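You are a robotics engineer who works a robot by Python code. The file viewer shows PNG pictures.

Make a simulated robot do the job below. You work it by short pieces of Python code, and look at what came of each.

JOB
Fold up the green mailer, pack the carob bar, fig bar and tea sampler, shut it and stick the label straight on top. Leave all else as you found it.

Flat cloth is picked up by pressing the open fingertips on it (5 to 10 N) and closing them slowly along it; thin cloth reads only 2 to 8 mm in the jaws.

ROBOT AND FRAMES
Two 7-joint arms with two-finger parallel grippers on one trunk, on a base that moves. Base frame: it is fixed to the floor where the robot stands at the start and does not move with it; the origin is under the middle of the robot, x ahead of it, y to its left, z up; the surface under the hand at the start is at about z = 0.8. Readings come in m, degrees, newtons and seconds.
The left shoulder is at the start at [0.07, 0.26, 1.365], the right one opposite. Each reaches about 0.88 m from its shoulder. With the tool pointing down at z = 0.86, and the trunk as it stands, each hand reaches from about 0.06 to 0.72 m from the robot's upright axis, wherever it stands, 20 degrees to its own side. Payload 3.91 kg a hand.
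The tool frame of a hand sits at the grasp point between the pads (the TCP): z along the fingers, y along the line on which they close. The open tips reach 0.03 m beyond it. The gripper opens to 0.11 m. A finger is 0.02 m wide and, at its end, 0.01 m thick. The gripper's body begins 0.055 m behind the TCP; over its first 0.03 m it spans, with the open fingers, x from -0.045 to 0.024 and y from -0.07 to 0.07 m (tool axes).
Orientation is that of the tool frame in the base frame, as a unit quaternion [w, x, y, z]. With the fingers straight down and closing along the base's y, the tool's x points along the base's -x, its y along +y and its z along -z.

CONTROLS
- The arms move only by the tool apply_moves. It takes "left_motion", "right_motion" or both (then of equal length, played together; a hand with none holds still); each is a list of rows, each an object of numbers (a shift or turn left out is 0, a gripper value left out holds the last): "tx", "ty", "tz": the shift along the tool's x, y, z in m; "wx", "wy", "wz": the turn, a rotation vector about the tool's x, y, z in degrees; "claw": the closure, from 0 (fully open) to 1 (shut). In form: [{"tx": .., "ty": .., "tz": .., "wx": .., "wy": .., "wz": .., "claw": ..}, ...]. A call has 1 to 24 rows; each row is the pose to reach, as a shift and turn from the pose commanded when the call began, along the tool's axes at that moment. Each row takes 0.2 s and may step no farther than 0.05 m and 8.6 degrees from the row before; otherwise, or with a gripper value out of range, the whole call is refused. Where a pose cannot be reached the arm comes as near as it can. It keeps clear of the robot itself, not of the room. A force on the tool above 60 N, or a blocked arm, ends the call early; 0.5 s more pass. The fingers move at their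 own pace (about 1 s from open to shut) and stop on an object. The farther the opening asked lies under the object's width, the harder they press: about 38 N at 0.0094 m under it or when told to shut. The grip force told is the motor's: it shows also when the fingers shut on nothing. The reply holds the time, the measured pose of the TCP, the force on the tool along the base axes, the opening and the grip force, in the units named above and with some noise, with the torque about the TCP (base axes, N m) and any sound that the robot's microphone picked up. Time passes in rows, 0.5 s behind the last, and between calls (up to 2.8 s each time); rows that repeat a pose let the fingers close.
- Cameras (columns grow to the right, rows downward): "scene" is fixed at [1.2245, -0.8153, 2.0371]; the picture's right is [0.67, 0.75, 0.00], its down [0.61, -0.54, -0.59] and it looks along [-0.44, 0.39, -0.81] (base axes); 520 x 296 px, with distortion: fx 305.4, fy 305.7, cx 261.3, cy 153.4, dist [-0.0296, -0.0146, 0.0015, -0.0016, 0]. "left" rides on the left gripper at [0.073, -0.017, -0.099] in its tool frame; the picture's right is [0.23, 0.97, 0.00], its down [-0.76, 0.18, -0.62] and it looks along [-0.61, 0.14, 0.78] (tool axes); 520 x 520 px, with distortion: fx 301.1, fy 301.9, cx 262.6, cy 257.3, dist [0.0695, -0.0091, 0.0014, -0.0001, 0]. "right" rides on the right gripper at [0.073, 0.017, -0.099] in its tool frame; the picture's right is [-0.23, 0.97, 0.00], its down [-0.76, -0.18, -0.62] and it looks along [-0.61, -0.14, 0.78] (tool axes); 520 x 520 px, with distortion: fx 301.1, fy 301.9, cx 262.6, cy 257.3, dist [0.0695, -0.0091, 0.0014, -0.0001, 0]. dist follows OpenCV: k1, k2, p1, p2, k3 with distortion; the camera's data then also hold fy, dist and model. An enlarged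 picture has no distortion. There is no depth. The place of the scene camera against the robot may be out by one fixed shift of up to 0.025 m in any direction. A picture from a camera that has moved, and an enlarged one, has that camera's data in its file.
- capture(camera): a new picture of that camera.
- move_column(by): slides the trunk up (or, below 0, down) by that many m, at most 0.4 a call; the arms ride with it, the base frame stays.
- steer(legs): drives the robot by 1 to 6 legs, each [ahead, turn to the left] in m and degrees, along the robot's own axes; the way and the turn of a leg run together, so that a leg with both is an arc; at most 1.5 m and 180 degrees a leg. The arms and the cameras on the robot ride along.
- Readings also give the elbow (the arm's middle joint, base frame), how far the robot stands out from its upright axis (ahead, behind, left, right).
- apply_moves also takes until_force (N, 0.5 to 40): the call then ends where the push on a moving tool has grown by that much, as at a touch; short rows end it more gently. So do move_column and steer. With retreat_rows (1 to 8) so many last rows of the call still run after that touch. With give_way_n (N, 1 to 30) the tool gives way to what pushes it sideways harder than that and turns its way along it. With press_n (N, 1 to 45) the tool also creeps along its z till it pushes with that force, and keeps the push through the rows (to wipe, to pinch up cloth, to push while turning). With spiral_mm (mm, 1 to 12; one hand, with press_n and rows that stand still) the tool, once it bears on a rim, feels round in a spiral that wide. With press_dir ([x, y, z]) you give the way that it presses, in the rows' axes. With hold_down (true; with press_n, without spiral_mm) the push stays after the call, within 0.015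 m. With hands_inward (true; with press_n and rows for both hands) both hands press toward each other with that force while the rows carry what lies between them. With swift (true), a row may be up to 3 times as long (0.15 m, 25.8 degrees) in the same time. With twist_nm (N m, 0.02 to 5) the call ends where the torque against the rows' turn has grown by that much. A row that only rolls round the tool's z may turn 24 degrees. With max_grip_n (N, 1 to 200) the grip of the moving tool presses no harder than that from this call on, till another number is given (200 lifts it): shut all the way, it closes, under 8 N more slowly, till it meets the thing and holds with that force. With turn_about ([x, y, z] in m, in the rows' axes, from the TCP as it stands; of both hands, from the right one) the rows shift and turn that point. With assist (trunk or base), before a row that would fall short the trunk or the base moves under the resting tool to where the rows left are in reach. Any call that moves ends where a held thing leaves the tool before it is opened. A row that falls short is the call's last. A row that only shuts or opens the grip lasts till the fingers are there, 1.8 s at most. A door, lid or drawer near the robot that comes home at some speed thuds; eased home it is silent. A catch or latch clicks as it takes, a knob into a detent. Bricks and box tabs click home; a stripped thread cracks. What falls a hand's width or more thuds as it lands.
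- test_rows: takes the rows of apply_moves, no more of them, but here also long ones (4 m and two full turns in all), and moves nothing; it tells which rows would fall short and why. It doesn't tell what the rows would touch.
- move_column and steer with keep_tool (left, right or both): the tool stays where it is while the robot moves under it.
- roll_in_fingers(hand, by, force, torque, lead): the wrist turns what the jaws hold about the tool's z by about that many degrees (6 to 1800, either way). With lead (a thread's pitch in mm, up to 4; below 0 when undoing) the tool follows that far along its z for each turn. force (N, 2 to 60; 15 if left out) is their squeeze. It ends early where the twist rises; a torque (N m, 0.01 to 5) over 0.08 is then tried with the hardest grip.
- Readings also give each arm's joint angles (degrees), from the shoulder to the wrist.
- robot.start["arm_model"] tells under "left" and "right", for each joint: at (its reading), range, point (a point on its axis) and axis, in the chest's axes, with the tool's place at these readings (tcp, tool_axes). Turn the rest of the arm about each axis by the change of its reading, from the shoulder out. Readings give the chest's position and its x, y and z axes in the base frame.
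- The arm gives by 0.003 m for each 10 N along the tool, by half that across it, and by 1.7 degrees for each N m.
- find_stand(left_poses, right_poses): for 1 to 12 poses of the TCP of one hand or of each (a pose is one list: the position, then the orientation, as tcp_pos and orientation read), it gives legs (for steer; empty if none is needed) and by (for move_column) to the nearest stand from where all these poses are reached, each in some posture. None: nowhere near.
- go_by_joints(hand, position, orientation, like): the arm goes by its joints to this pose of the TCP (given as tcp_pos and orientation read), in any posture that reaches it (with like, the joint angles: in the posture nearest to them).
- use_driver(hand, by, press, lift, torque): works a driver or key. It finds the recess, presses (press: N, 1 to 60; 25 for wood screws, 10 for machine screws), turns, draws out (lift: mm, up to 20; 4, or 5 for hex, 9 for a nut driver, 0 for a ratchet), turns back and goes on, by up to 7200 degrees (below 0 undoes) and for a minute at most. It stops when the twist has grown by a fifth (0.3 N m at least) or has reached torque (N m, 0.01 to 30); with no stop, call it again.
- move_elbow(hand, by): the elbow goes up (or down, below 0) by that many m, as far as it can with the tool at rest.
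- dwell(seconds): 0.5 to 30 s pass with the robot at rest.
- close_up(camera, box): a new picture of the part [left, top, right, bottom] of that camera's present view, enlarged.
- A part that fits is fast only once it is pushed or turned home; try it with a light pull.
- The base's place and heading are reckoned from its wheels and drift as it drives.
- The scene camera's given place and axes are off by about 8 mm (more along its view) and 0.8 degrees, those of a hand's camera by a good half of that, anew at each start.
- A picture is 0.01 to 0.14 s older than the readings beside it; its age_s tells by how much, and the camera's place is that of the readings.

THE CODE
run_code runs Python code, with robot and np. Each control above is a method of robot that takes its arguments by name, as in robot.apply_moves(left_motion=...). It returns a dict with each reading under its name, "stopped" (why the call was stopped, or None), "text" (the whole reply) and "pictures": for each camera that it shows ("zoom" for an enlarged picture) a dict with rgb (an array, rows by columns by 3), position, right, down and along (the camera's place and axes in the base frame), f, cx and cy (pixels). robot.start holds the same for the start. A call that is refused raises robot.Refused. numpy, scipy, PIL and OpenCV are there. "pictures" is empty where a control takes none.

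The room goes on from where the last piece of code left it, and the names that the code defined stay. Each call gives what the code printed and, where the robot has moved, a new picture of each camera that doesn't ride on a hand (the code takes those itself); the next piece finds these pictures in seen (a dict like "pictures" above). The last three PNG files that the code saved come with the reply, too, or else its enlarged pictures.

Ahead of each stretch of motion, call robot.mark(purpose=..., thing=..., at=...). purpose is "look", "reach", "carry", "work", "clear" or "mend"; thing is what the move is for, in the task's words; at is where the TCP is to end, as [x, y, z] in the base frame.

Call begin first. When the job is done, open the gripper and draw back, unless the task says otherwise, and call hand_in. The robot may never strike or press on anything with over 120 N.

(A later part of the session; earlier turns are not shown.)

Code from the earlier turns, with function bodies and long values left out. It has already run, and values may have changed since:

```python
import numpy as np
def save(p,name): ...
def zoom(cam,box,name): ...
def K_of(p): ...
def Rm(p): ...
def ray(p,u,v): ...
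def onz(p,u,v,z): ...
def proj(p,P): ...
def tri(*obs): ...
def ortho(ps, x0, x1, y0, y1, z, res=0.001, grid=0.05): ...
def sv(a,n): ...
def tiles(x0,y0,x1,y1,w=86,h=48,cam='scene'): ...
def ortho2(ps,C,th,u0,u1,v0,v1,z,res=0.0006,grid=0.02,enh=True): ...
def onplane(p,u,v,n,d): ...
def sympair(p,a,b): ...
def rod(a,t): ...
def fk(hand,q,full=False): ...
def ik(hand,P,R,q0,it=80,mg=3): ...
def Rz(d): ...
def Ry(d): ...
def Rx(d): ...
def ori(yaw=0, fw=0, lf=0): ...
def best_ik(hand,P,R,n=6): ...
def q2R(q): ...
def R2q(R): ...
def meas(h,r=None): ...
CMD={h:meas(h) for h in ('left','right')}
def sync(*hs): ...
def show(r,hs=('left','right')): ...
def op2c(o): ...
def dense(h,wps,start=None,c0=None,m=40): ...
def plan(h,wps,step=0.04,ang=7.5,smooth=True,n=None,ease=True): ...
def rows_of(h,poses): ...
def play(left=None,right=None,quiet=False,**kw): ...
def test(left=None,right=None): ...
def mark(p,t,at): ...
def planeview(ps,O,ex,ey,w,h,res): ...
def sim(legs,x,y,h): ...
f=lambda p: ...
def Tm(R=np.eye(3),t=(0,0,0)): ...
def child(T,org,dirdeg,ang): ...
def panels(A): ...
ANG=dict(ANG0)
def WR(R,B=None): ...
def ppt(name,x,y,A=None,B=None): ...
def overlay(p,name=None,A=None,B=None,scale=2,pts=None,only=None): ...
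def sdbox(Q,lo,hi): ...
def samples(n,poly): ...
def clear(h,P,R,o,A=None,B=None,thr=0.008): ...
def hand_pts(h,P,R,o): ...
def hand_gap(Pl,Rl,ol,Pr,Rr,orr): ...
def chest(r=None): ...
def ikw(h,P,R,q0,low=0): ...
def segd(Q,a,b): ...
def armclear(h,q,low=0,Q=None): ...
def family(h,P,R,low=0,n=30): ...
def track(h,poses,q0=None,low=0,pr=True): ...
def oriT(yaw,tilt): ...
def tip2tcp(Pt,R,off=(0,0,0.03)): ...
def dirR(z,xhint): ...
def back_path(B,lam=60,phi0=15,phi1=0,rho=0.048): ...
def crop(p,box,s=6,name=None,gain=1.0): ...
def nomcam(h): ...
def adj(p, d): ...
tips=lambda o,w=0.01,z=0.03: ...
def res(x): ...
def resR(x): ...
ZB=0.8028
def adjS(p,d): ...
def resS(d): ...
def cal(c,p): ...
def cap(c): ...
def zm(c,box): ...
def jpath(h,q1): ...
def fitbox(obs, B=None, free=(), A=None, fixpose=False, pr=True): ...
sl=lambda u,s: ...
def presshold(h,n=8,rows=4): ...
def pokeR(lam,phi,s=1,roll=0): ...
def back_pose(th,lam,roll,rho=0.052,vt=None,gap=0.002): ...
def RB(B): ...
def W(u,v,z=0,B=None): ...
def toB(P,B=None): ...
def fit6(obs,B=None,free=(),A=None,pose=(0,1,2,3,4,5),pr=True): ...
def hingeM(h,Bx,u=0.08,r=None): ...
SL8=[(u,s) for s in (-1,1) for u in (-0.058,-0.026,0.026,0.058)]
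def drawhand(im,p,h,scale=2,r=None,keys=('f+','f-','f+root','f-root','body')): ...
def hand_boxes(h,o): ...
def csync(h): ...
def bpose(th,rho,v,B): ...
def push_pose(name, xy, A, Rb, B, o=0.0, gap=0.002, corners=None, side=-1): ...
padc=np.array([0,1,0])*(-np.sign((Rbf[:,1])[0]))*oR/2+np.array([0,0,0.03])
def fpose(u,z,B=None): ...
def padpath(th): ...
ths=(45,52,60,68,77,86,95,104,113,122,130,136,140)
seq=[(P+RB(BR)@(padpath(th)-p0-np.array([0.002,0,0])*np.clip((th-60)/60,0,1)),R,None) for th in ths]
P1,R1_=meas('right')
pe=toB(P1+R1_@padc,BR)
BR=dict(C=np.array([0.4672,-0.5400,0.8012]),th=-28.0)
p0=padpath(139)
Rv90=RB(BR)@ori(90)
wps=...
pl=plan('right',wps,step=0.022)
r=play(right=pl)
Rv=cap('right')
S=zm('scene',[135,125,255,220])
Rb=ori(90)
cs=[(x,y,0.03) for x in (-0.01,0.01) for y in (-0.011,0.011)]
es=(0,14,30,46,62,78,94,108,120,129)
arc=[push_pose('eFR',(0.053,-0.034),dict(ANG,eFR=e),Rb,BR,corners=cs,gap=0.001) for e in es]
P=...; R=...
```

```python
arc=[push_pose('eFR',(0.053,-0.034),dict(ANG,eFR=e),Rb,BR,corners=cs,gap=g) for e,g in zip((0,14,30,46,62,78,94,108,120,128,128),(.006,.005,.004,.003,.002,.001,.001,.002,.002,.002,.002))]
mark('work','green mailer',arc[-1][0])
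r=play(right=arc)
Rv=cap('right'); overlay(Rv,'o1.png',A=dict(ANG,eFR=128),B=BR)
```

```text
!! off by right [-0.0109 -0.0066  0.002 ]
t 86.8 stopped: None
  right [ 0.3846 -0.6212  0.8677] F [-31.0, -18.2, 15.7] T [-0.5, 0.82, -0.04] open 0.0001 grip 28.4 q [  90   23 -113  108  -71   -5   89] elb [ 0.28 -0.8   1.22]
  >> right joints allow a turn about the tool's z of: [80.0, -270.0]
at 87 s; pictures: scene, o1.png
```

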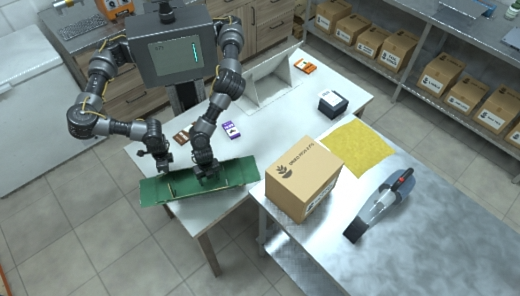

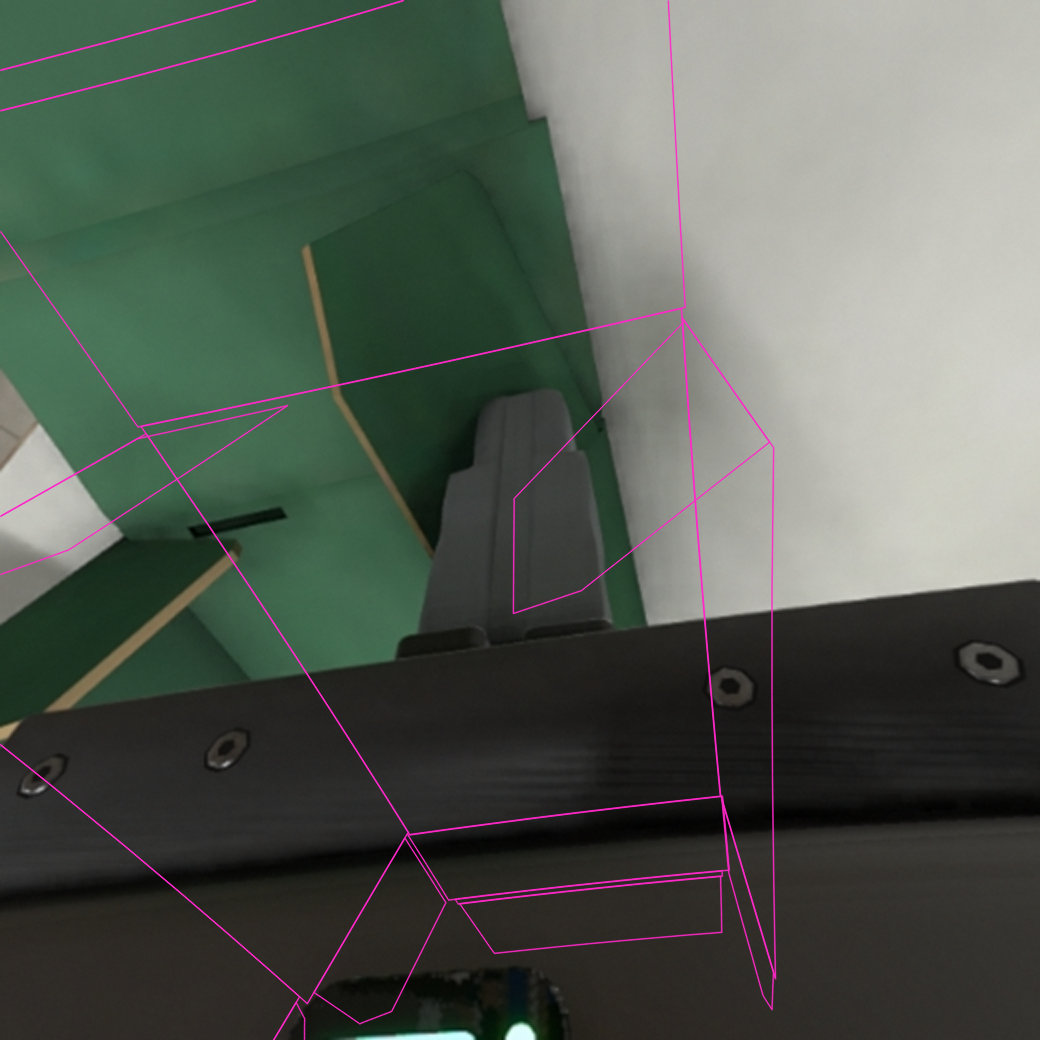

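```python
P,R=CMD['right']; Pm=meas('right')[0]; d=RB(BR)@np.array([-0.85,-0.5,0])
mark('mend','green mailer',Pm+d*0.035)
r=play(right=[(P+(Pm-P)*0.6,R,None),(Pm+d*0.008,R,None),(Pm+d*0.022,R,None),(Pm+d*0.035,R,None)]); show(r,['left'])
Rv=cap('right'); L=cap('left'); S=zm('scene',[135,125,265,220])
sv(crop(Rv,(0,0,520,350),2,gain=1.3),'o1.png'); sv(crop(S,(40,60,480,260),3,gain=1.3),'o2.png'); sv(crop(L,(0,0,520,350),2,gain=1.3),'o3.png')
```

```text
t 88.3 stopped: None
  right [ 0.3505 -0.6217  0.8674] F [-1.0, 0.2, 0.4] T [-0.02, -0.03, 0.04] open 0.0001 grip 29.8 q [  89   28 -113  117  -70  -11   93] elb [ 0.26 -0.82  1.22]
  >> right joints allow a turn about the tool's z of: [80.0, -270.0]
t 88.3 stopped: None
  left [ 0.5334 -0.5001  0.833 ] F [7.8, 4.1, 27.3] T [-0.04, -0.26, 0.39] open 0.0703 grip 0.1 q [  95  -14 -139   69  -43   20 -172] elb [ 0.49 -0.31  1.24]
  >> right joints allow a turn about the tool's z of: [80.0, -270.0]
at 88 s; pictures: scene, o1.png, o2.png, o3.png
```

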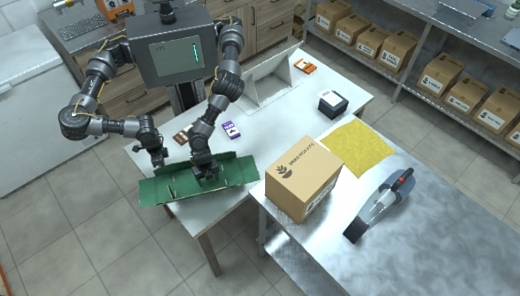

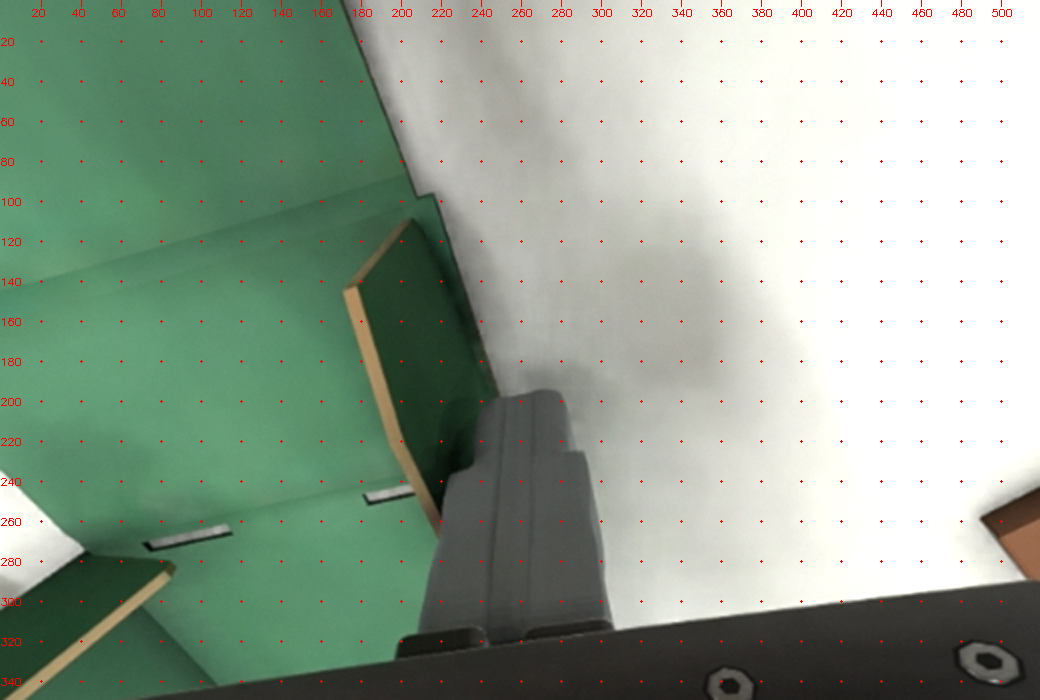

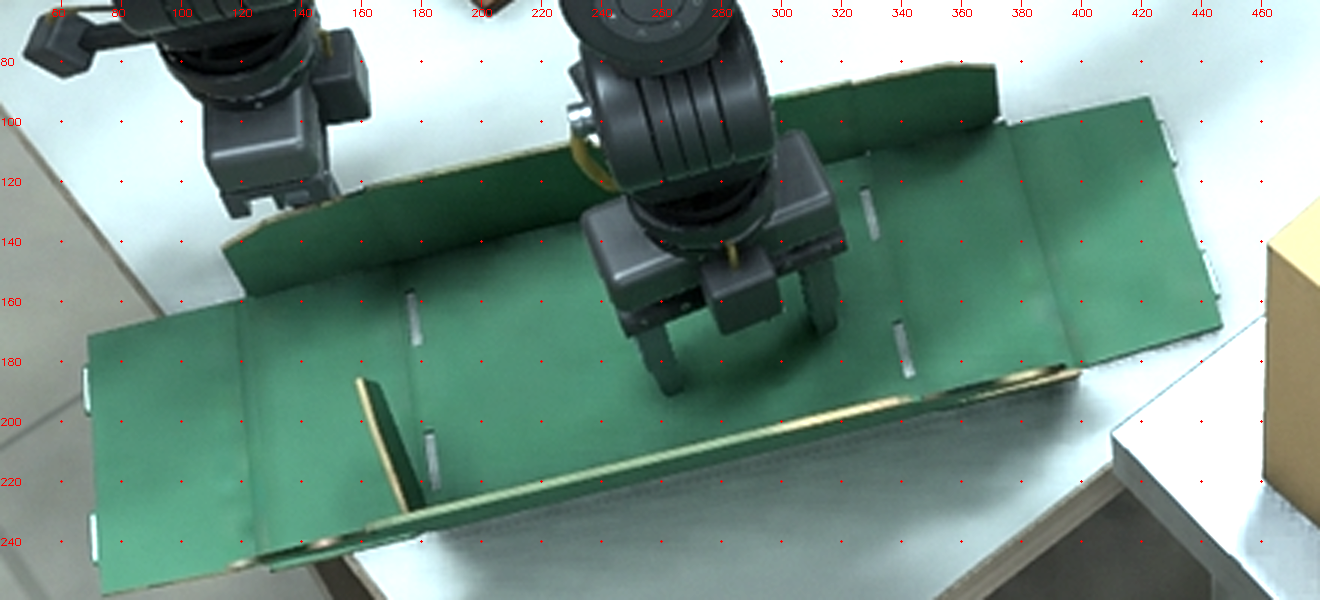

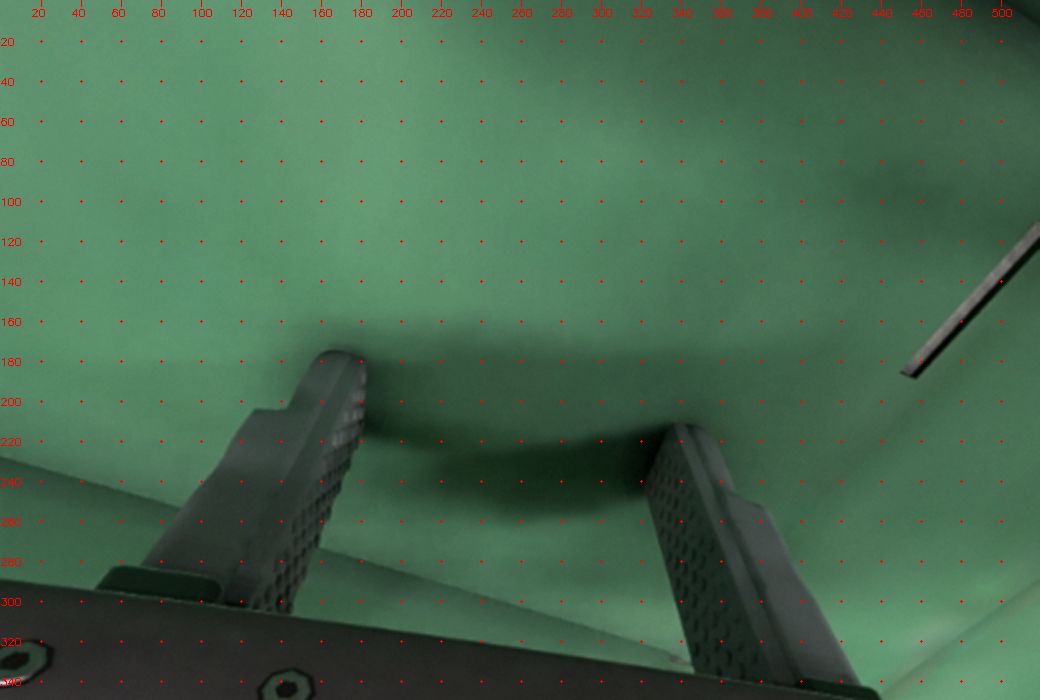

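```python
ob=[(S,'base',sl(u,s),uv) for (u,s),uv in zip(SL8,[(176,155.5),(178.7,175),(182.3,202.5),(185,222.5),(327.7,121.3),(331.3,139.3),(338.3,166),(343,185.3)])]
ob+=[(S,'wR',(0.063,0.125),(116,248)),(S,'wL',(0.063,-0.125),(395,181.5)),(S,'eBL',(0.073,-0.055),(399.5,182.5)),(S,'eBR',(0.073,0.055),(159.5,185.5)),(S,'eFL',(0.073,0.055),(371,81)),(S,'eFR',(0.073,-0.055),(113.5,142)),(S,'F',(0.072,0.119),(161.5,122)),(S,'F',(0.072,-0.119),(323,86.5)),(L,'base',sl(-0.026,1),(453.5,187))]
Bx,Ax=fit6(ob,B=dict(C=np.array([0.49,-0.53,ZB]),th=-24.),free=('B','F','eBR','eFR','eFL'),pose=(0,1,3))
obr=[(Rv,'base',sl(-0.026,-1),(182,249)),(Rv,'base',sl(0.026,-1),(113.5,263.5)),(Rv,'base',sl(0.058,-1),(73,272.5)),(Rv,'sR',(0.074,-0.081),(215.5,96)),(Rv,'eFR',(0.073,-0.055),(171.5,143)),(Rv,'eFR',(0.049,-0.067),(194,221)),(Rv,'eFR',(0.073,-0.006),(204,108))]
Br,Ar=fit6(obr,B=Bx,free=('F','eFR'),A=Ax,pose=(0,1,2))
overlay(Rv,'o1.png',A=Ar,B=Br); P,R=meas('right'); print(toB(P+R[:,2]*0.03,Br))
```

```text
box [ 0.4988 -0.5283  0.8028] th -25.3 pitch 0.0 roll 0.0 {'B': 62.1, 'F': 94.4, 'eBR': 81.7, 'eFR': 3.8, 'eFL': -0.9} res [ 0.1  1.4 -0.3 -0.6 -0.1  1.4 -0.3  0.2 -0.4  1.1  0.1 -0.2 -0.   1.1 -0.4 -0.4 -1.4  0.3 -1.9 -0.2 -1.   1.2  0.7  1.7 -1.2  0.4  0.8 -0.2  0.
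  0.2 -1.1  0.1  2.9  0.9]
box [ 0.4929 -0.5284  0.798 ] th -25.3 pitch 0.0 roll 0.0 {'F': 95.7, 'eFR': 3.9} res [-0.2 -1.9 -1.3 -0.7 -2.1 -0.4  0.9 -1.8  0.3  3.1  0.1 -1.2  1.1  1.1]
[-0.0889 -0.1453  0.0394]
at 88 s; pictures: o1.png
```

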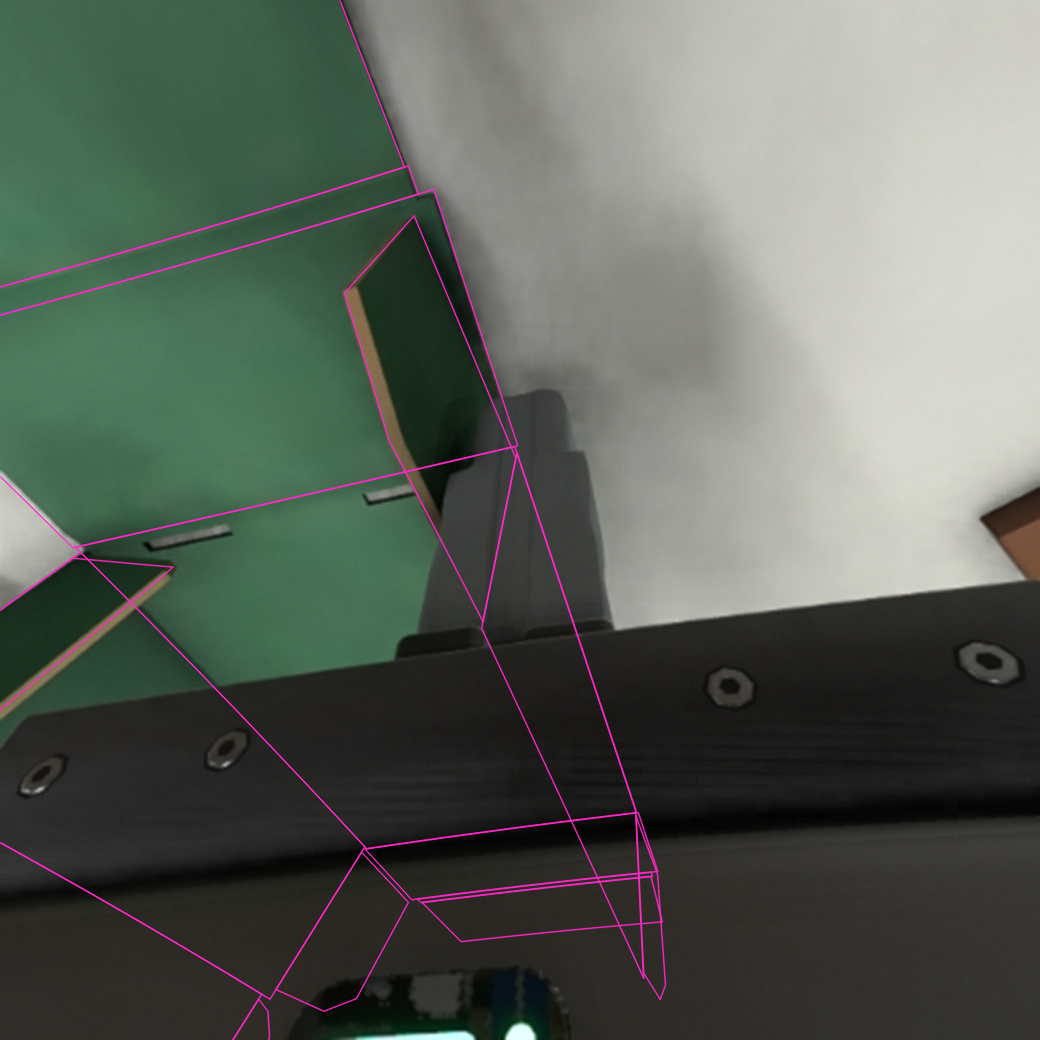

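```python
BOX=dict(C=np.array([0.4988,-0.5283,ZB]),th=-25.3); BR=dict(C=np.array([0.4935,-0.5284,0.8005]),th=-25.3)
ANG.update(F=91,B=62,eBR=81,eFR=2)
def low_sweep(name,sgn,Rb,B,es,zc=0.0055,rad=0.055,A=None):
    out=[]; cs=np.array([(x,y,0.03) for x in (-0.01,0.01) for y in (-0.01,0.01)]); zlow=((cs-cs.mean(0))@Rb.T)[:,2].min()
    for e in es:
        P,R,c=push_pose(name,(rad,sgn*0.014),dict(A or ANG,**{name:e}),Rb,B,corners=cs,gap=0.002)
        P=P+[0,0,zc-zlow-toB(P+R[:,2]*0.03,B)[2]]; out.append((P,R,c))
    return out
es=(-8,4,16,30,46,62,78,94,108,120,129)
for yaw,fw,lf in ((90,20,22),(45,20,22),(60,18,20)):
    Rb=ori(yaw,fw,lf); arc=low_sweep('eFR',-1,Rb,BR,es); print(yaw,fw,lf)
    for e,(P,R,c) in zip(es,arc): print('  ',e,toB(P+R[:,2]*0.03,BR),clear('right',P,R,0,dict(ANG,eFR=e,F=91 if e>0 else 90),B=BR,thr=0.004))
    test(right=arc)
```

```text
90 20 22
   -8 [-0.1006 -0.1716  0.0125] ['f-/eFR 3']
   4 [-0.0872 -0.1747  0.0125] ['f-/eFR 2']
   16 [-0.0768 -0.1754  0.0125] ['f-/eFR 2']
   30 [-0.0642 -0.1735  0.0125] ['f-/eFR 3']
   46 [-0.0501 -0.1674  0.0125] ['f-/eFR 2']
   62 [-0.0376 -0.1569  0.0125] ['f-/eFR 2']
   78 [-0.0285 -0.1424  0.0125] ['f+/eFR 4', 'f-/eFR 2']
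   94 [-0.024  -0.1277  0.0125] ['f+/eFR 2', 'f-/eFR 4']
   108 [-0.023  -0.1158  0.0125] ['f+/eFR 3']
   120 [-0.0243 -0.105   0.0125] ['f+/eFR 2', 'f+root/eFR 3']
   129 [-0.0269 -0.0969  0.0125] ['f+/eFR 2', 'f+root/eFR 1']
TEST 11 rows: every row is in reach
45 20 22
   -8 [-0.1025 -0.1713  0.0107] ['f-/eFR 2']
   4 [-0.091  -0.1749  0.0107] ['f-/eFR 3']
   16 [-0.0785 -0.1759  0.0107] ['f-/eFR 2']
   30 [-0.0635 -0.1731  0.0107] ['f-/eFR 3']
   46 [-0.0477 -0.1649  0.0107] ['f+/eFR 2', 'f-/eFR 2']
   62 [-0.0374 -0.1564  0.0107] ['f+/eFR 3']
   78 [-0.029  -0.1447  0.0107] ['f+/eFR 3']
   94 [-0.0238 -0.1303  0.0107] ['f+/eFR 3']
   108 [-0.0229 -0.1161  0.0107] ['f+/eFR 3']
   120 [-0.0252 -0.1035  0.0107] ['f+/eFR 3', 'f+root/eFR 1']
   129 [-0.0289 -0.0944  0.0107] ['f+/eFR 2', 'f+root/eFR -1']
TEST 11 rows: every row is in reach
60 18 20
   -8 [-0.1015 -0.1715  0.0109] ['f-/eFR 2']
   4 [-0.0907 -0.1749  0.0109] ['f-/eFR 3']
   16 [-0.079  -0.176   0.0109] ['f-/eFR 3']
   30 [-0.0647 -0.1738  0.0109] ['f-/eFR 3']
   46 [-0.0491 -0.1664  0.0109] ['f-/eFR 3']
   62 [-0.0366 -0.155   0.0109] ['f+/eFR 2', 'f-/eFR 3']
   78 [-0.0288 -0.144   0.0109] ['f+/eFR 3']
   94 [-0.0238 -0.1304  0.0109] ['f+/eFR 3']
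   108 [-0.0226 -0.117   0.0109] ['f+/eFR 2']
   120 [-0.0244 -0.1049  0.0109] ['f+/eFR 3', 'f+root/eFR 2']
   129 [-0.0277 -0.0959  0.0109] ['f+/eFR 2', 'f+root/eFR -0']
TEST 11 rows: every row is in reach
at 88 s; pictures: scene
```

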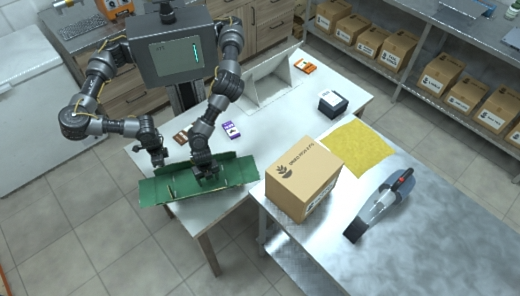

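```python
sync('right')
Rb=ori(80,19,24); arc=low_sweep('eFR',-1,Rb,BR,es)
P,R=CMD['right']
pl=plan('right',[(P+RB(BR)@np.array([-0.02,-0.018,-0.008]),RB(BR)@ori(85,8,10),1.),arc[0]],step=0.025)
for P,R,c in pl: print(toB(P,BR),clear('right',P,R,0,dict(ANG,F=92),B=BR,thr=0.003))
mark('mend','green mailer',arc[0][0])
r=play(right=pl); P,R=meas('right'); print(toB(P+R[:,2]*0.03,BR))
Rv=cap('right'); overlay(Rv,'o1.png',B=BR)
err=arc[0][0]-P; print(err)
```

```text
[-0.0973 -0.1512  0.0651] []
[-0.1072 -0.1601  0.0612] []
[-0.1104 -0.1668  0.0561] []
[-0.1111 -0.1737  0.0496] []
[-0.1099 -0.1809  0.0417] []
[-0.1087 -0.1838  0.0382] []
t 90.5 stopped: None
  right [ 0.3153 -0.6474  0.8375] F [0.2, 0.5, -0.6] T [0.02, 0.01, 0.0] open 0.0001 grip 29.4 q [  69   58 -107  128  -32  -34   59] elb [ 0.08 -0.91  1.15]
  >> right joints allow a turn about the tool's z of: [110.0, -230.0]
[-0.1008 -0.1717  0.0112]
[ 0.0014 -0.0007  0.0012]
at 91 s; pictures: scene, o1.png
```

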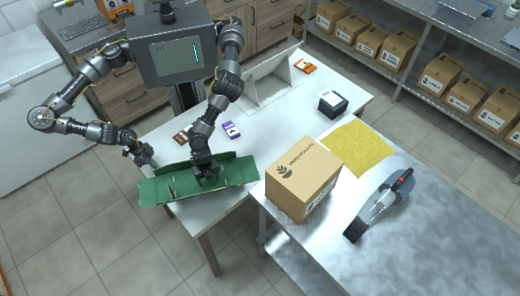

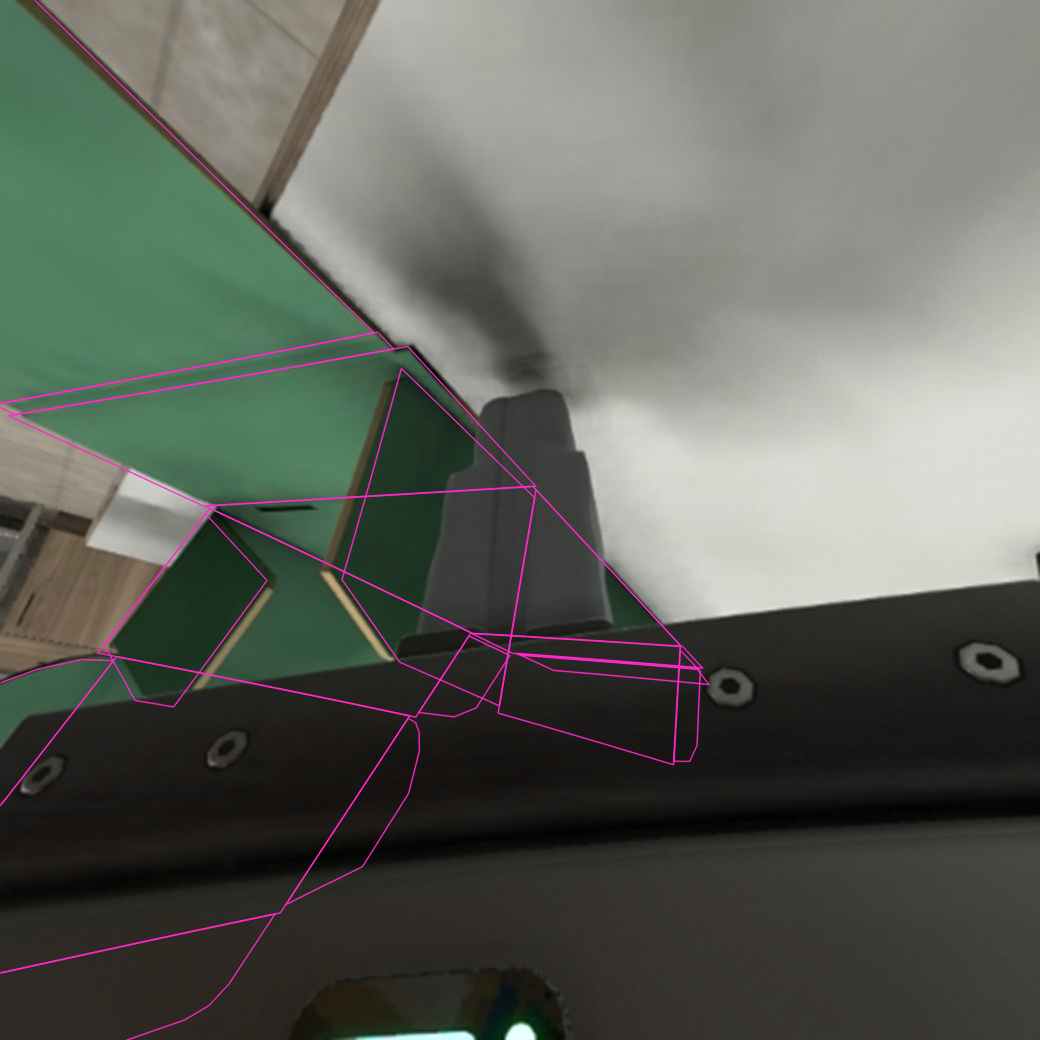

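```python
arc=low_sweep('eFR',-1,Rb,BR,(4,16,30,46,62,78,94,108,120,130),zc=0.007)
mark('work','green mailer',arc[-1][0])
r=play(right=arc,until_force=7); P,R=meas('right'); print(toB(P+R[:,2]*0.03,BR))
Rv=cap('right'); overlay(Rv,'o1.png',A=dict(ANG,eFR=128),B=BR); S=zm('scene',[135,125,265,220]); overlay(S,'o2.png',A=dict(ANG,eFR=128))
```

```text
t 96.2 stopped: None
  right [ 0.4118 -0.6097  0.8388] F [-0.2, -1.4, 0.1] T [0.05, -0.04, 0.03] open 0.0001 grip 29.4 q [  74   42 -106  116  -38  -31   70] elb [ 0.18 -0.87  1.14]
  >> right joints allow a turn about the tool's z of: [100.0, -250.0]
[-0.0297 -0.0964  0.0125]
at 96 s; pictures: scene, o1.png, o2.png
```

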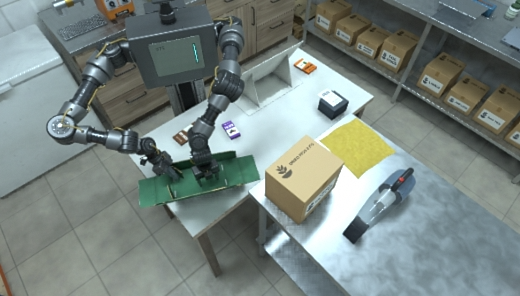

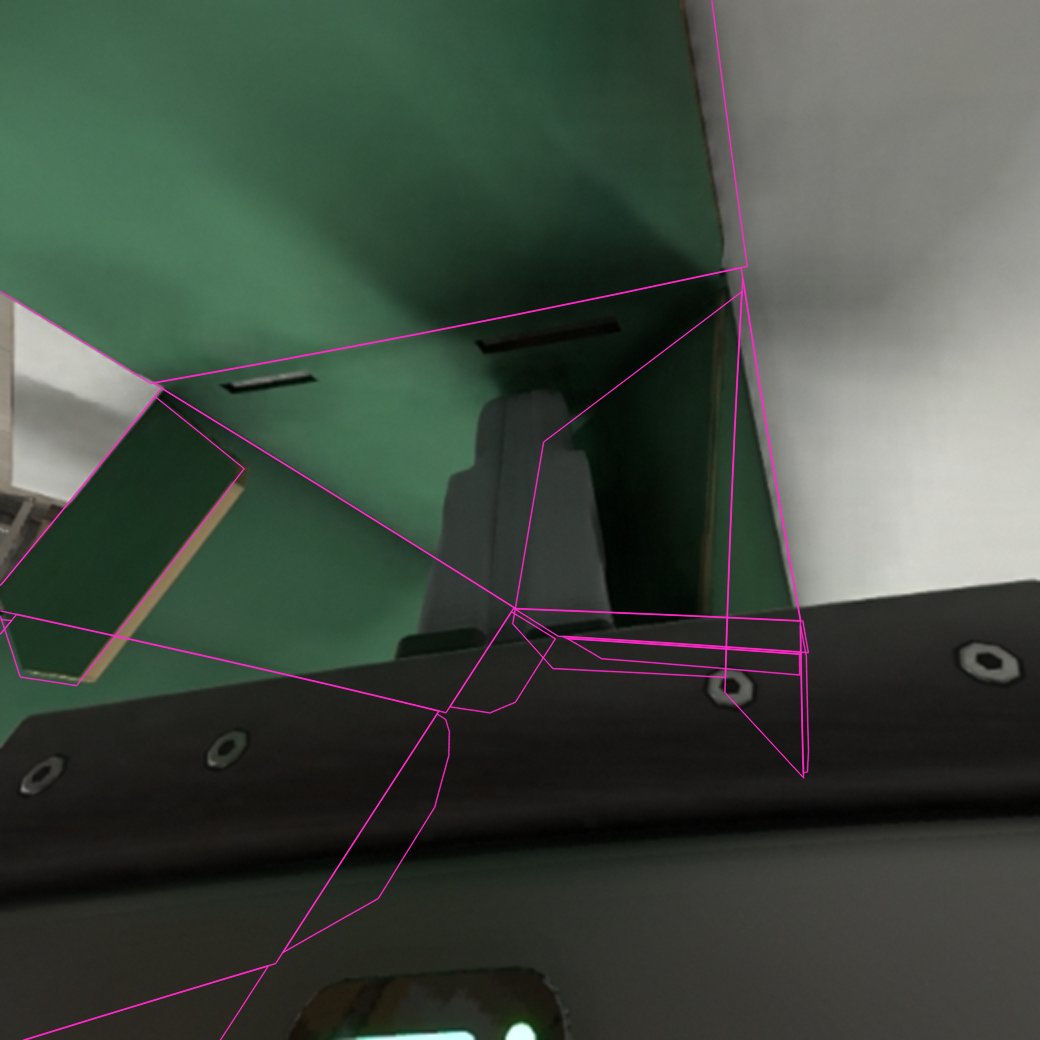

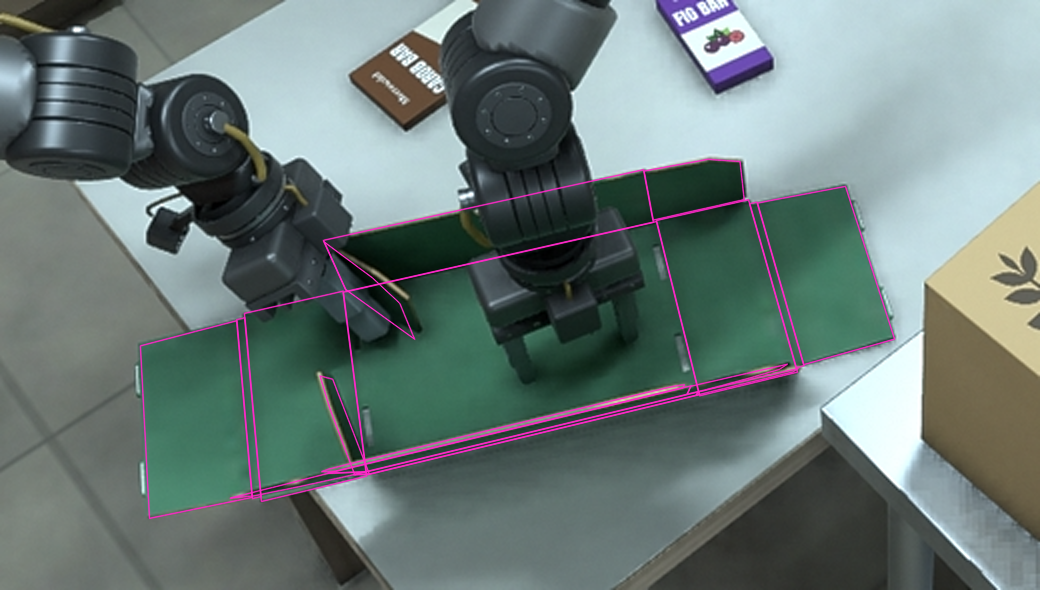

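```python
ANG.update(F=91,eFR=88)
P,R=CMD['right']
def tipP(u,v,z,Rb,B,off=(0,0,0.03)): return W(*(np.array([u,v,z])-Rb@np.array(off,float)),B=B),RB(B)@Rb
R70=pokeR(70,0)
wps=[tipP(-0.022,-0.135,0.018,Rb,BR)+(1.,),tipP(-0.012,-0.19,0.04,ori(55,10,35),BR)+(1.,),tipP(-0.003,-0.275,0.04,ori(10,0,62),BR)+(1.,),tipP(0,-0.298,0.008,R70,BR)+(1.,),tipP(0,-0.29,-0.02,R70,BR)+(1.,)]
pl=plan('right',wps,step=0.035)
for P,R,c in pl: print(toB(P+R[:,2]*0.03,BR),clear('right',P,R,0,B=BR,thr=0.004))
test(right=pl)
```

```text
[-0.0246 -0.1184  0.0159] ['f+/eFR -4', 'f+root/eFR -1', 'f-/eFR -4', 'f-root/eFR 0']
[-0.0207 -0.1431  0.0199] []
[-0.018  -0.1582  0.0259] []
[-0.0157 -0.1699  0.0323] []
[-0.0137 -0.1801  0.0376] []
[-0.0119 -0.1909  0.0401] []
[-0.0107 -0.2021  0.0407] []
[-0.0098 -0.2128  0.0412] []
[-0.0089 -0.2232  0.0416] []
[-0.008  -0.2334  0.0419] []
[-0.007  -0.2438  0.0418] []
[-0.0058 -0.2545  0.0415] []
[-0.0044 -0.2657  0.0408] []
[-0.0026 -0.278   0.039 ] []
[-0.0006 -0.2944  0.0212] []
[ 0.0001 -0.2955 -0.0058] []
[ 0.   -0.29 -0.02] []
TEST 17 rows: every row is in reach
at 96 s; pictures: scene
```

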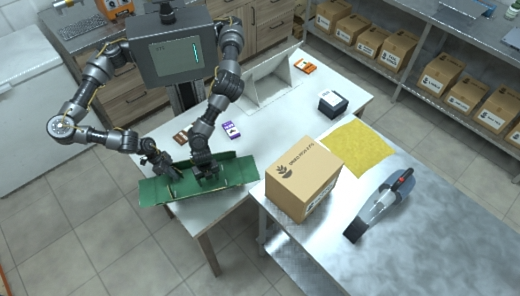

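```python
mark('reach','green mailer',pl[-1][0])
r=play(right=pl); P,R=meas('right'); print(toB(P+R[:,2]*0.03,BR))
Rv=cap('right'); overlay(Rv,'o1.png',B=BR); S=zm('scene',[140,140,220,205]); overlay(S,'o2.png')
```

```text
t 100.1 stopped: None
  right [ 0.3557 -0.8154  0.7905] F [0.7, 1.1, 0.0] T [-0.01, 0.03, 0.0] open 0.0001 grip 30.0 q [ 55  48 -96  49 -34  72 108] elb [ 0.11 -0.87  1.07]
  >> right joints allow a turn about the tool's z of: [100.0, -360.0]
[-0.002  -0.2902 -0.0203]
at 100 s; pictures: scene, o1.png, o2.png
```

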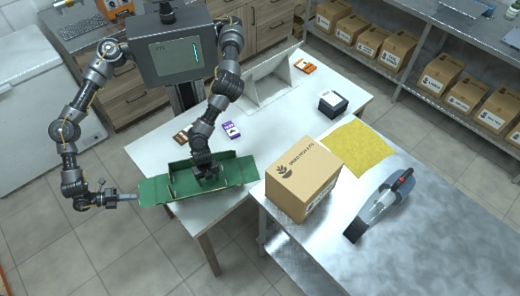

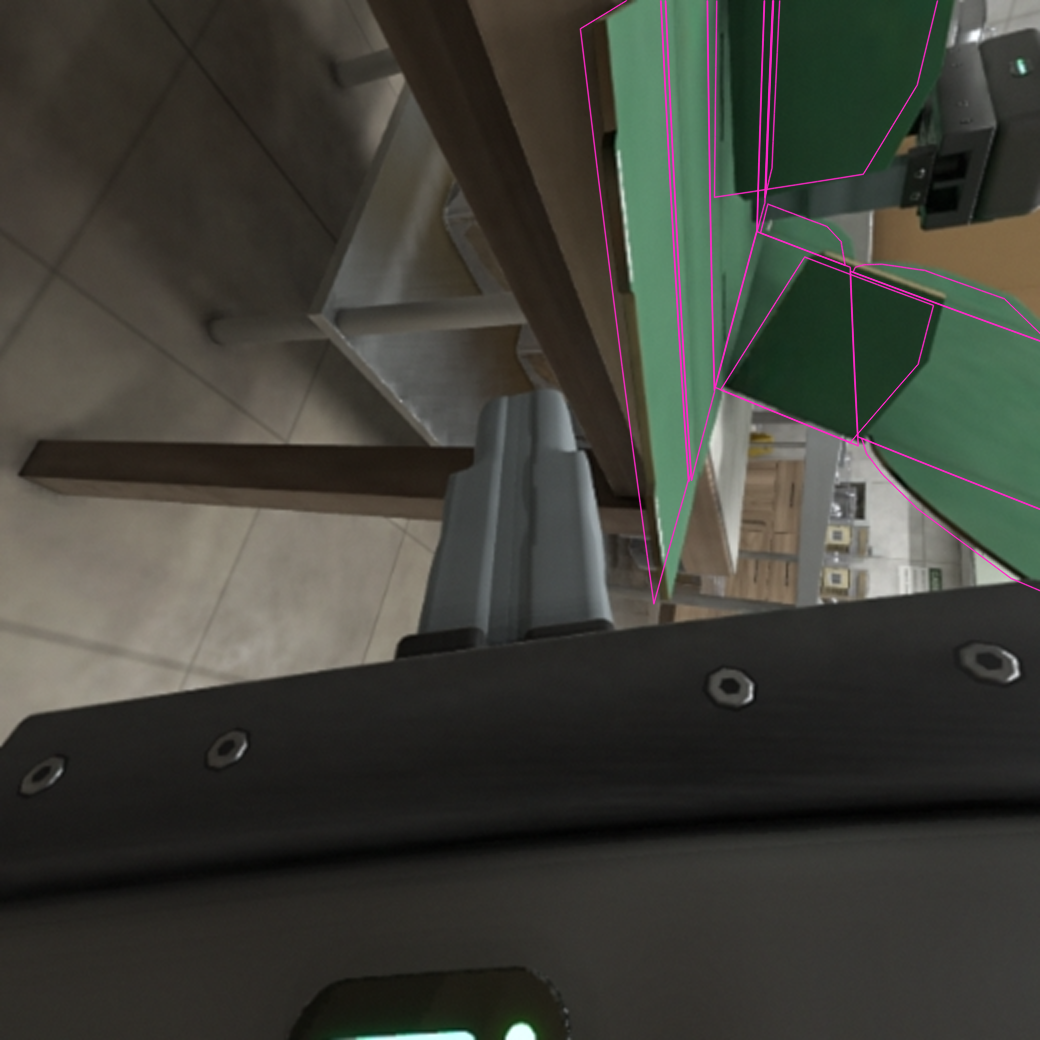

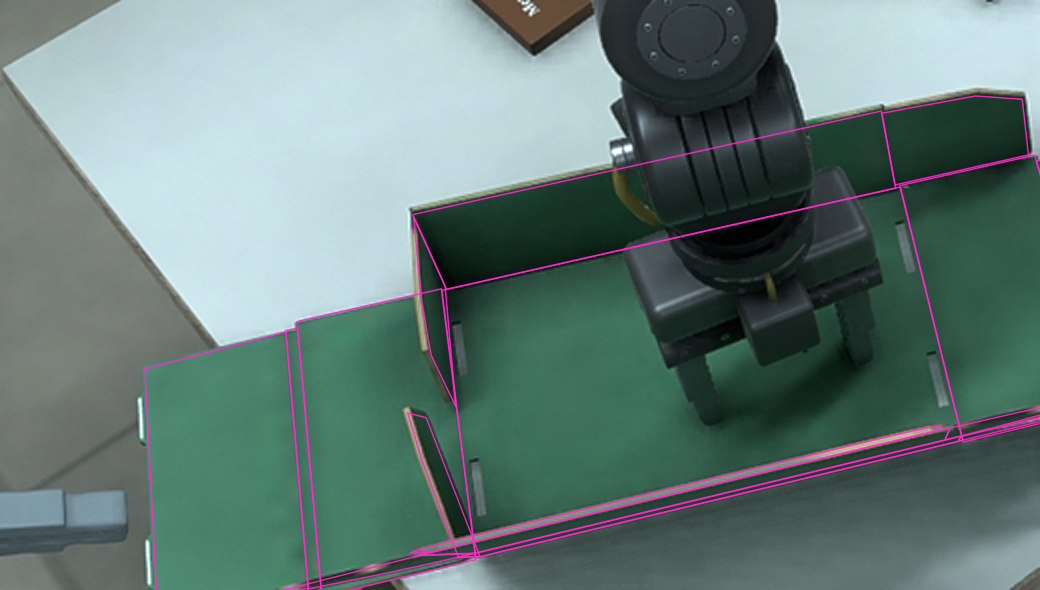

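```python
ANG.update(eFR=86,eBR=80,F=90)
BR=dict(C=np.array([0.4955,-0.5284,0.803]),th=-25.3)
def roll_pose(side,th,i,lam,o,B,rho=0.052,u=0.0,gap=0.002,flip=False):
    s=1 if side=='R' else -1          # fingers point toward s*v
    Rb=pokeR(lam,0,s) if lam>0.5 else ori(0)
    if flip: Rb=Rb@Rz(180)
    sy=np.sign(Rb[1,1]*s+Rb[2,1])     # tool y sign of the inner (upper) finger
    A=dict(ANG,**{'s'+side:th,'i'+side:i}); T=panels(A)['i'+side][0]; n=T[:3,2]; pt=(T@np.array([rho,0,0,1]))[:3]+[u,0,0]
    cs=np.array([(0,sy*o/2,0.03),(0,sy*(o/2+0.008),0.03)]); k=np.argmax((cs@Rb.T)@n)
    w=np.clip((cs[1]-cs[0])@Rb.T@n/0.004,-1,1)*0.5+0.5; c=cs[0]*(1-w)+cs[1]*w
    return W(*(pt-n*gap-Rb@c),B=B),RB(B)@Rb,op2c(o)
KA=[(4,4,70,0),(11,12,70,0),(20,21,69,0),(30,27,67,0),(41,30,63,0),(52,32,58,0.012),(63,33,53,0.03),(73,35,49,0.048),(82,37,46,0.064),(88,42,42,0.074),(89,52,37,0.074),(89,64,32,0.072),(89,77,27,0.070),(89,90,22,0.068)]
KB=[(89,101,18,0.065),(89,113,15,0.061),(89,125,11,0.055),(89,137,8,0.048),(89,149,4,0.039),(89,160,2,0.030),(89,169,0,0.021)]
for k in KA+KB:
    P,R,c=roll_pose('R',*k,BR); print(k,toB(P,BR),clear('right',P,R,k[3],dict(ANG,sR=k[0],iR=k[1],eFR=90,eBR=90,B=62 if k[1]<80 else 84),B=BR,thr=0.004),'gap %.3f'%hand_gap(*meas('left'),0.07,P,R,k[3]))
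ins=[tipP(0,-0.272,-0.021,R70,BR)+(1.,),tipP(0,-0.255,-0.018,R70,BR)+(1.,)]
test(right=ins+[roll_pose('R',*k,BR) for k in KA+KB])
```

```text
(4, 4, 70, 0) [ 0.     -0.284   0.0138] ['f+/iR -4'] gap 0.244
(11, 12, 70, 0) [ 0.     -0.2795  0.0371] ['f+/iR 0'] gap 0.236
(20, 21, 69, 0) [ 0.     -0.2676  0.0642] ['f+/iR 1'] gap 0.220
(30, 27, 67, 0) [ 0.     -0.2507  0.088 ] ['f+/iR 1'] gap 0.202
(41, 30, 63, 0) [-0.     -0.2299  0.1085] ['f+/iR 2'] gap 0.180
(52, 32, 58, 0.012) [ 0.     -0.2096  0.1194] ['f+/iR 2'] gap 0.157
(63, 33, 53, 0.03) [-0.     -0.1905  0.1234] ['f+/iR 2'] gap 0.133
(73, 35, 49, 0.048) [-0.    -0.172  0.123] ['f+/iR 1'] gap 0.109
(82, 37, 46, 0.064) [-0.     -0.1553  0.1191] ['f+/iR 1'] gap 0.086
(88, 42, 42, 0.074) [-0.     -0.1416  0.1149] ['f+/iR 2'] gap 0.068
(89, 52, 37, 0.074) [-0.     -0.1321  0.1128] ['f+/iR 2'] gap 0.058
(89, 64, 32, 0.072) [-0.     -0.1235  0.1091] ['f+/iR 2'] gap 0.050
(89, 77, 27, 0.07) [-0.     -0.1159  0.1031] ['f+/iR 2'] gap 0.044
(89, 90, 22, 0.068) [-0.     -0.1105  0.0959] ['f+/iR 2'] gap 0.042
(89, 101, 18, 0.065) [-0.     -0.1071  0.0892] ['f+/iR 3'] gap 0.042
(89, 113, 15, 0.061) [-0.     -0.1061  0.0808] ['f+/iR 3'] gap 0.045
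(89, 125, 11, 0.055) [ 0.     -0.106   0.0736] ['f+/iR 3'] gap 0.044
(89, 137, 8, 0.048) [-0.     -0.1076  0.0666] ['f+/iR 3'] gap 0.042
(89, 149, 4, 0.039) [-0.     -0.1093  0.0612] ['f+/iR 3'] gap 0.040
(89, 160, 2, 0.03) [-0.     -0.1124  0.0568] ['f+/iR 3'] gap 0.041
(89, 169, 0, 0.021) [-0.     -0.1146  0.0542] ['f-/sR 3', 'f-root/sR 2', 'f-root/pR 2', 'f+/iR 2'] gap 0.040
TEST 23 rows: every row is in reach
at 100 s; pictures: scene
```

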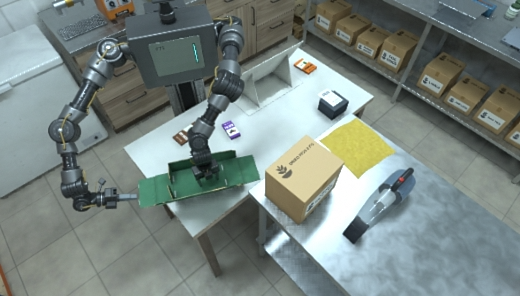

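```python
seq=ins+[roll_pose('R',*k,BR) for k in KA[:9]]
mark('work','green mailer',seq[-1][0])
r=play(right=seq); show(r,['left'])
A=dict(ANG,sR=82,iR=37,eFR=90,eBR=88)
Rv=cap('right'); overlay(Rv,'o1.png',A=A,B=BR); S=zm('scene',[140,135,220,205]); im=overlay(S,A=A); sv(drawhand(im,S,'right',keys=('f+','f-')),'o2.png')
```

```text
t 102.7 stopped: None
  right [ 0.4273 -0.6687  0.9211] F [0.2, -0.6, 1.6] T [0.05, -0.06, -0.03] open 0.0641 grip 0.2 q [ 69  52 -82 100 -48  17 140] elb [ 0.11 -0.9   1.15]
  >> right joints allow a turn about the tool's z of: [30.0, -330.0]
t 102.7 stopped: None
  left [ 0.533  -0.5002  0.833 ] F [8.0, 2.1, 28.6] T [-0.09, -0.25, 0.26] open 0.0702 grip 0.0 q [  95  -14 -139   69  -43   21 -172] elb [ 0.49 -0.31  1.24]
  >> right joints allow a turn about the tool's z of: [30.0, -330.0]
at 103 s; pictures: scene, o1.png, o2.png
```

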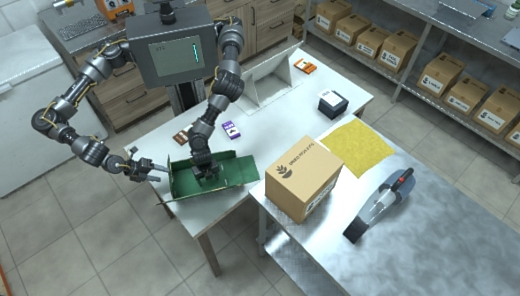

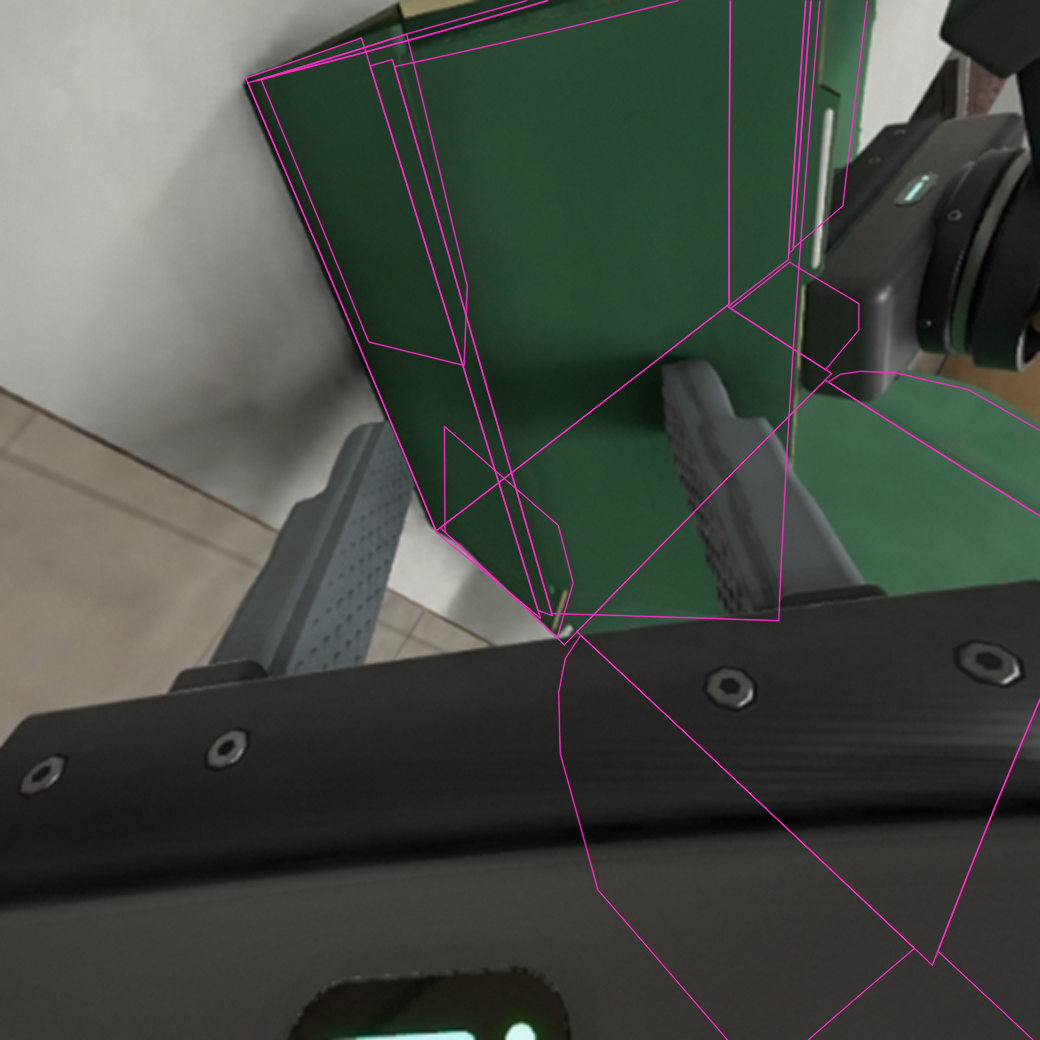

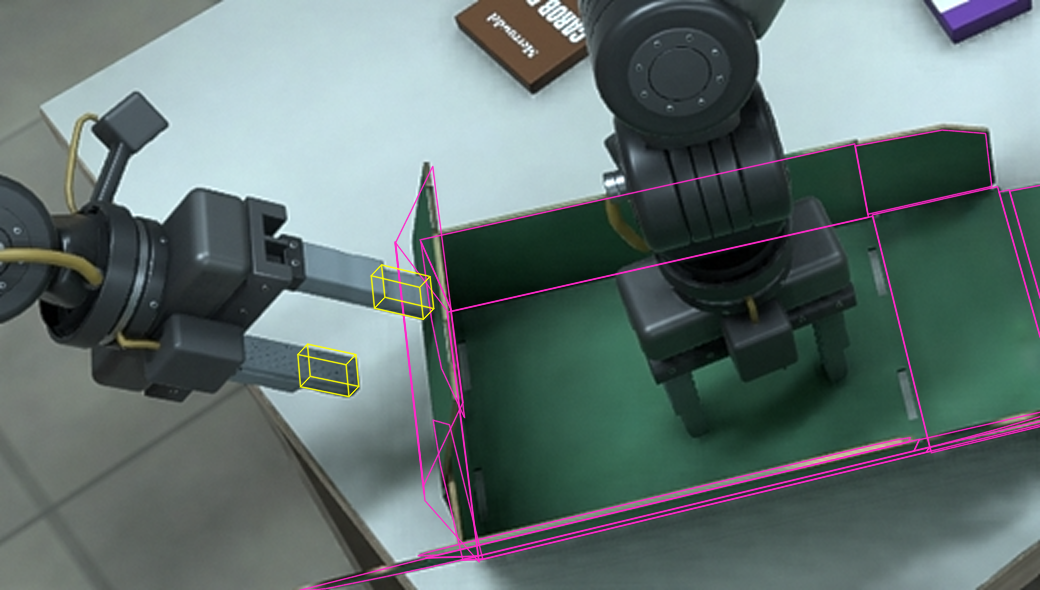

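```python
z=zm('right',[230,250,330,340]); sv(crop(z,(0,0,520,520),2,gain=1.8),'o1.png')
z=zm('scene',[160,165,195,205]); sv(crop(z,(130,0,400,295),3,gain=1.5),'o2.png')
z=zm('right',[110,0,260,150]); sv(crop(z,(0,0,520,520),2,gain=1.8),'o3.png')
```

```text
at 103 s; pictures: o1.png, o2.png, o3.png
```

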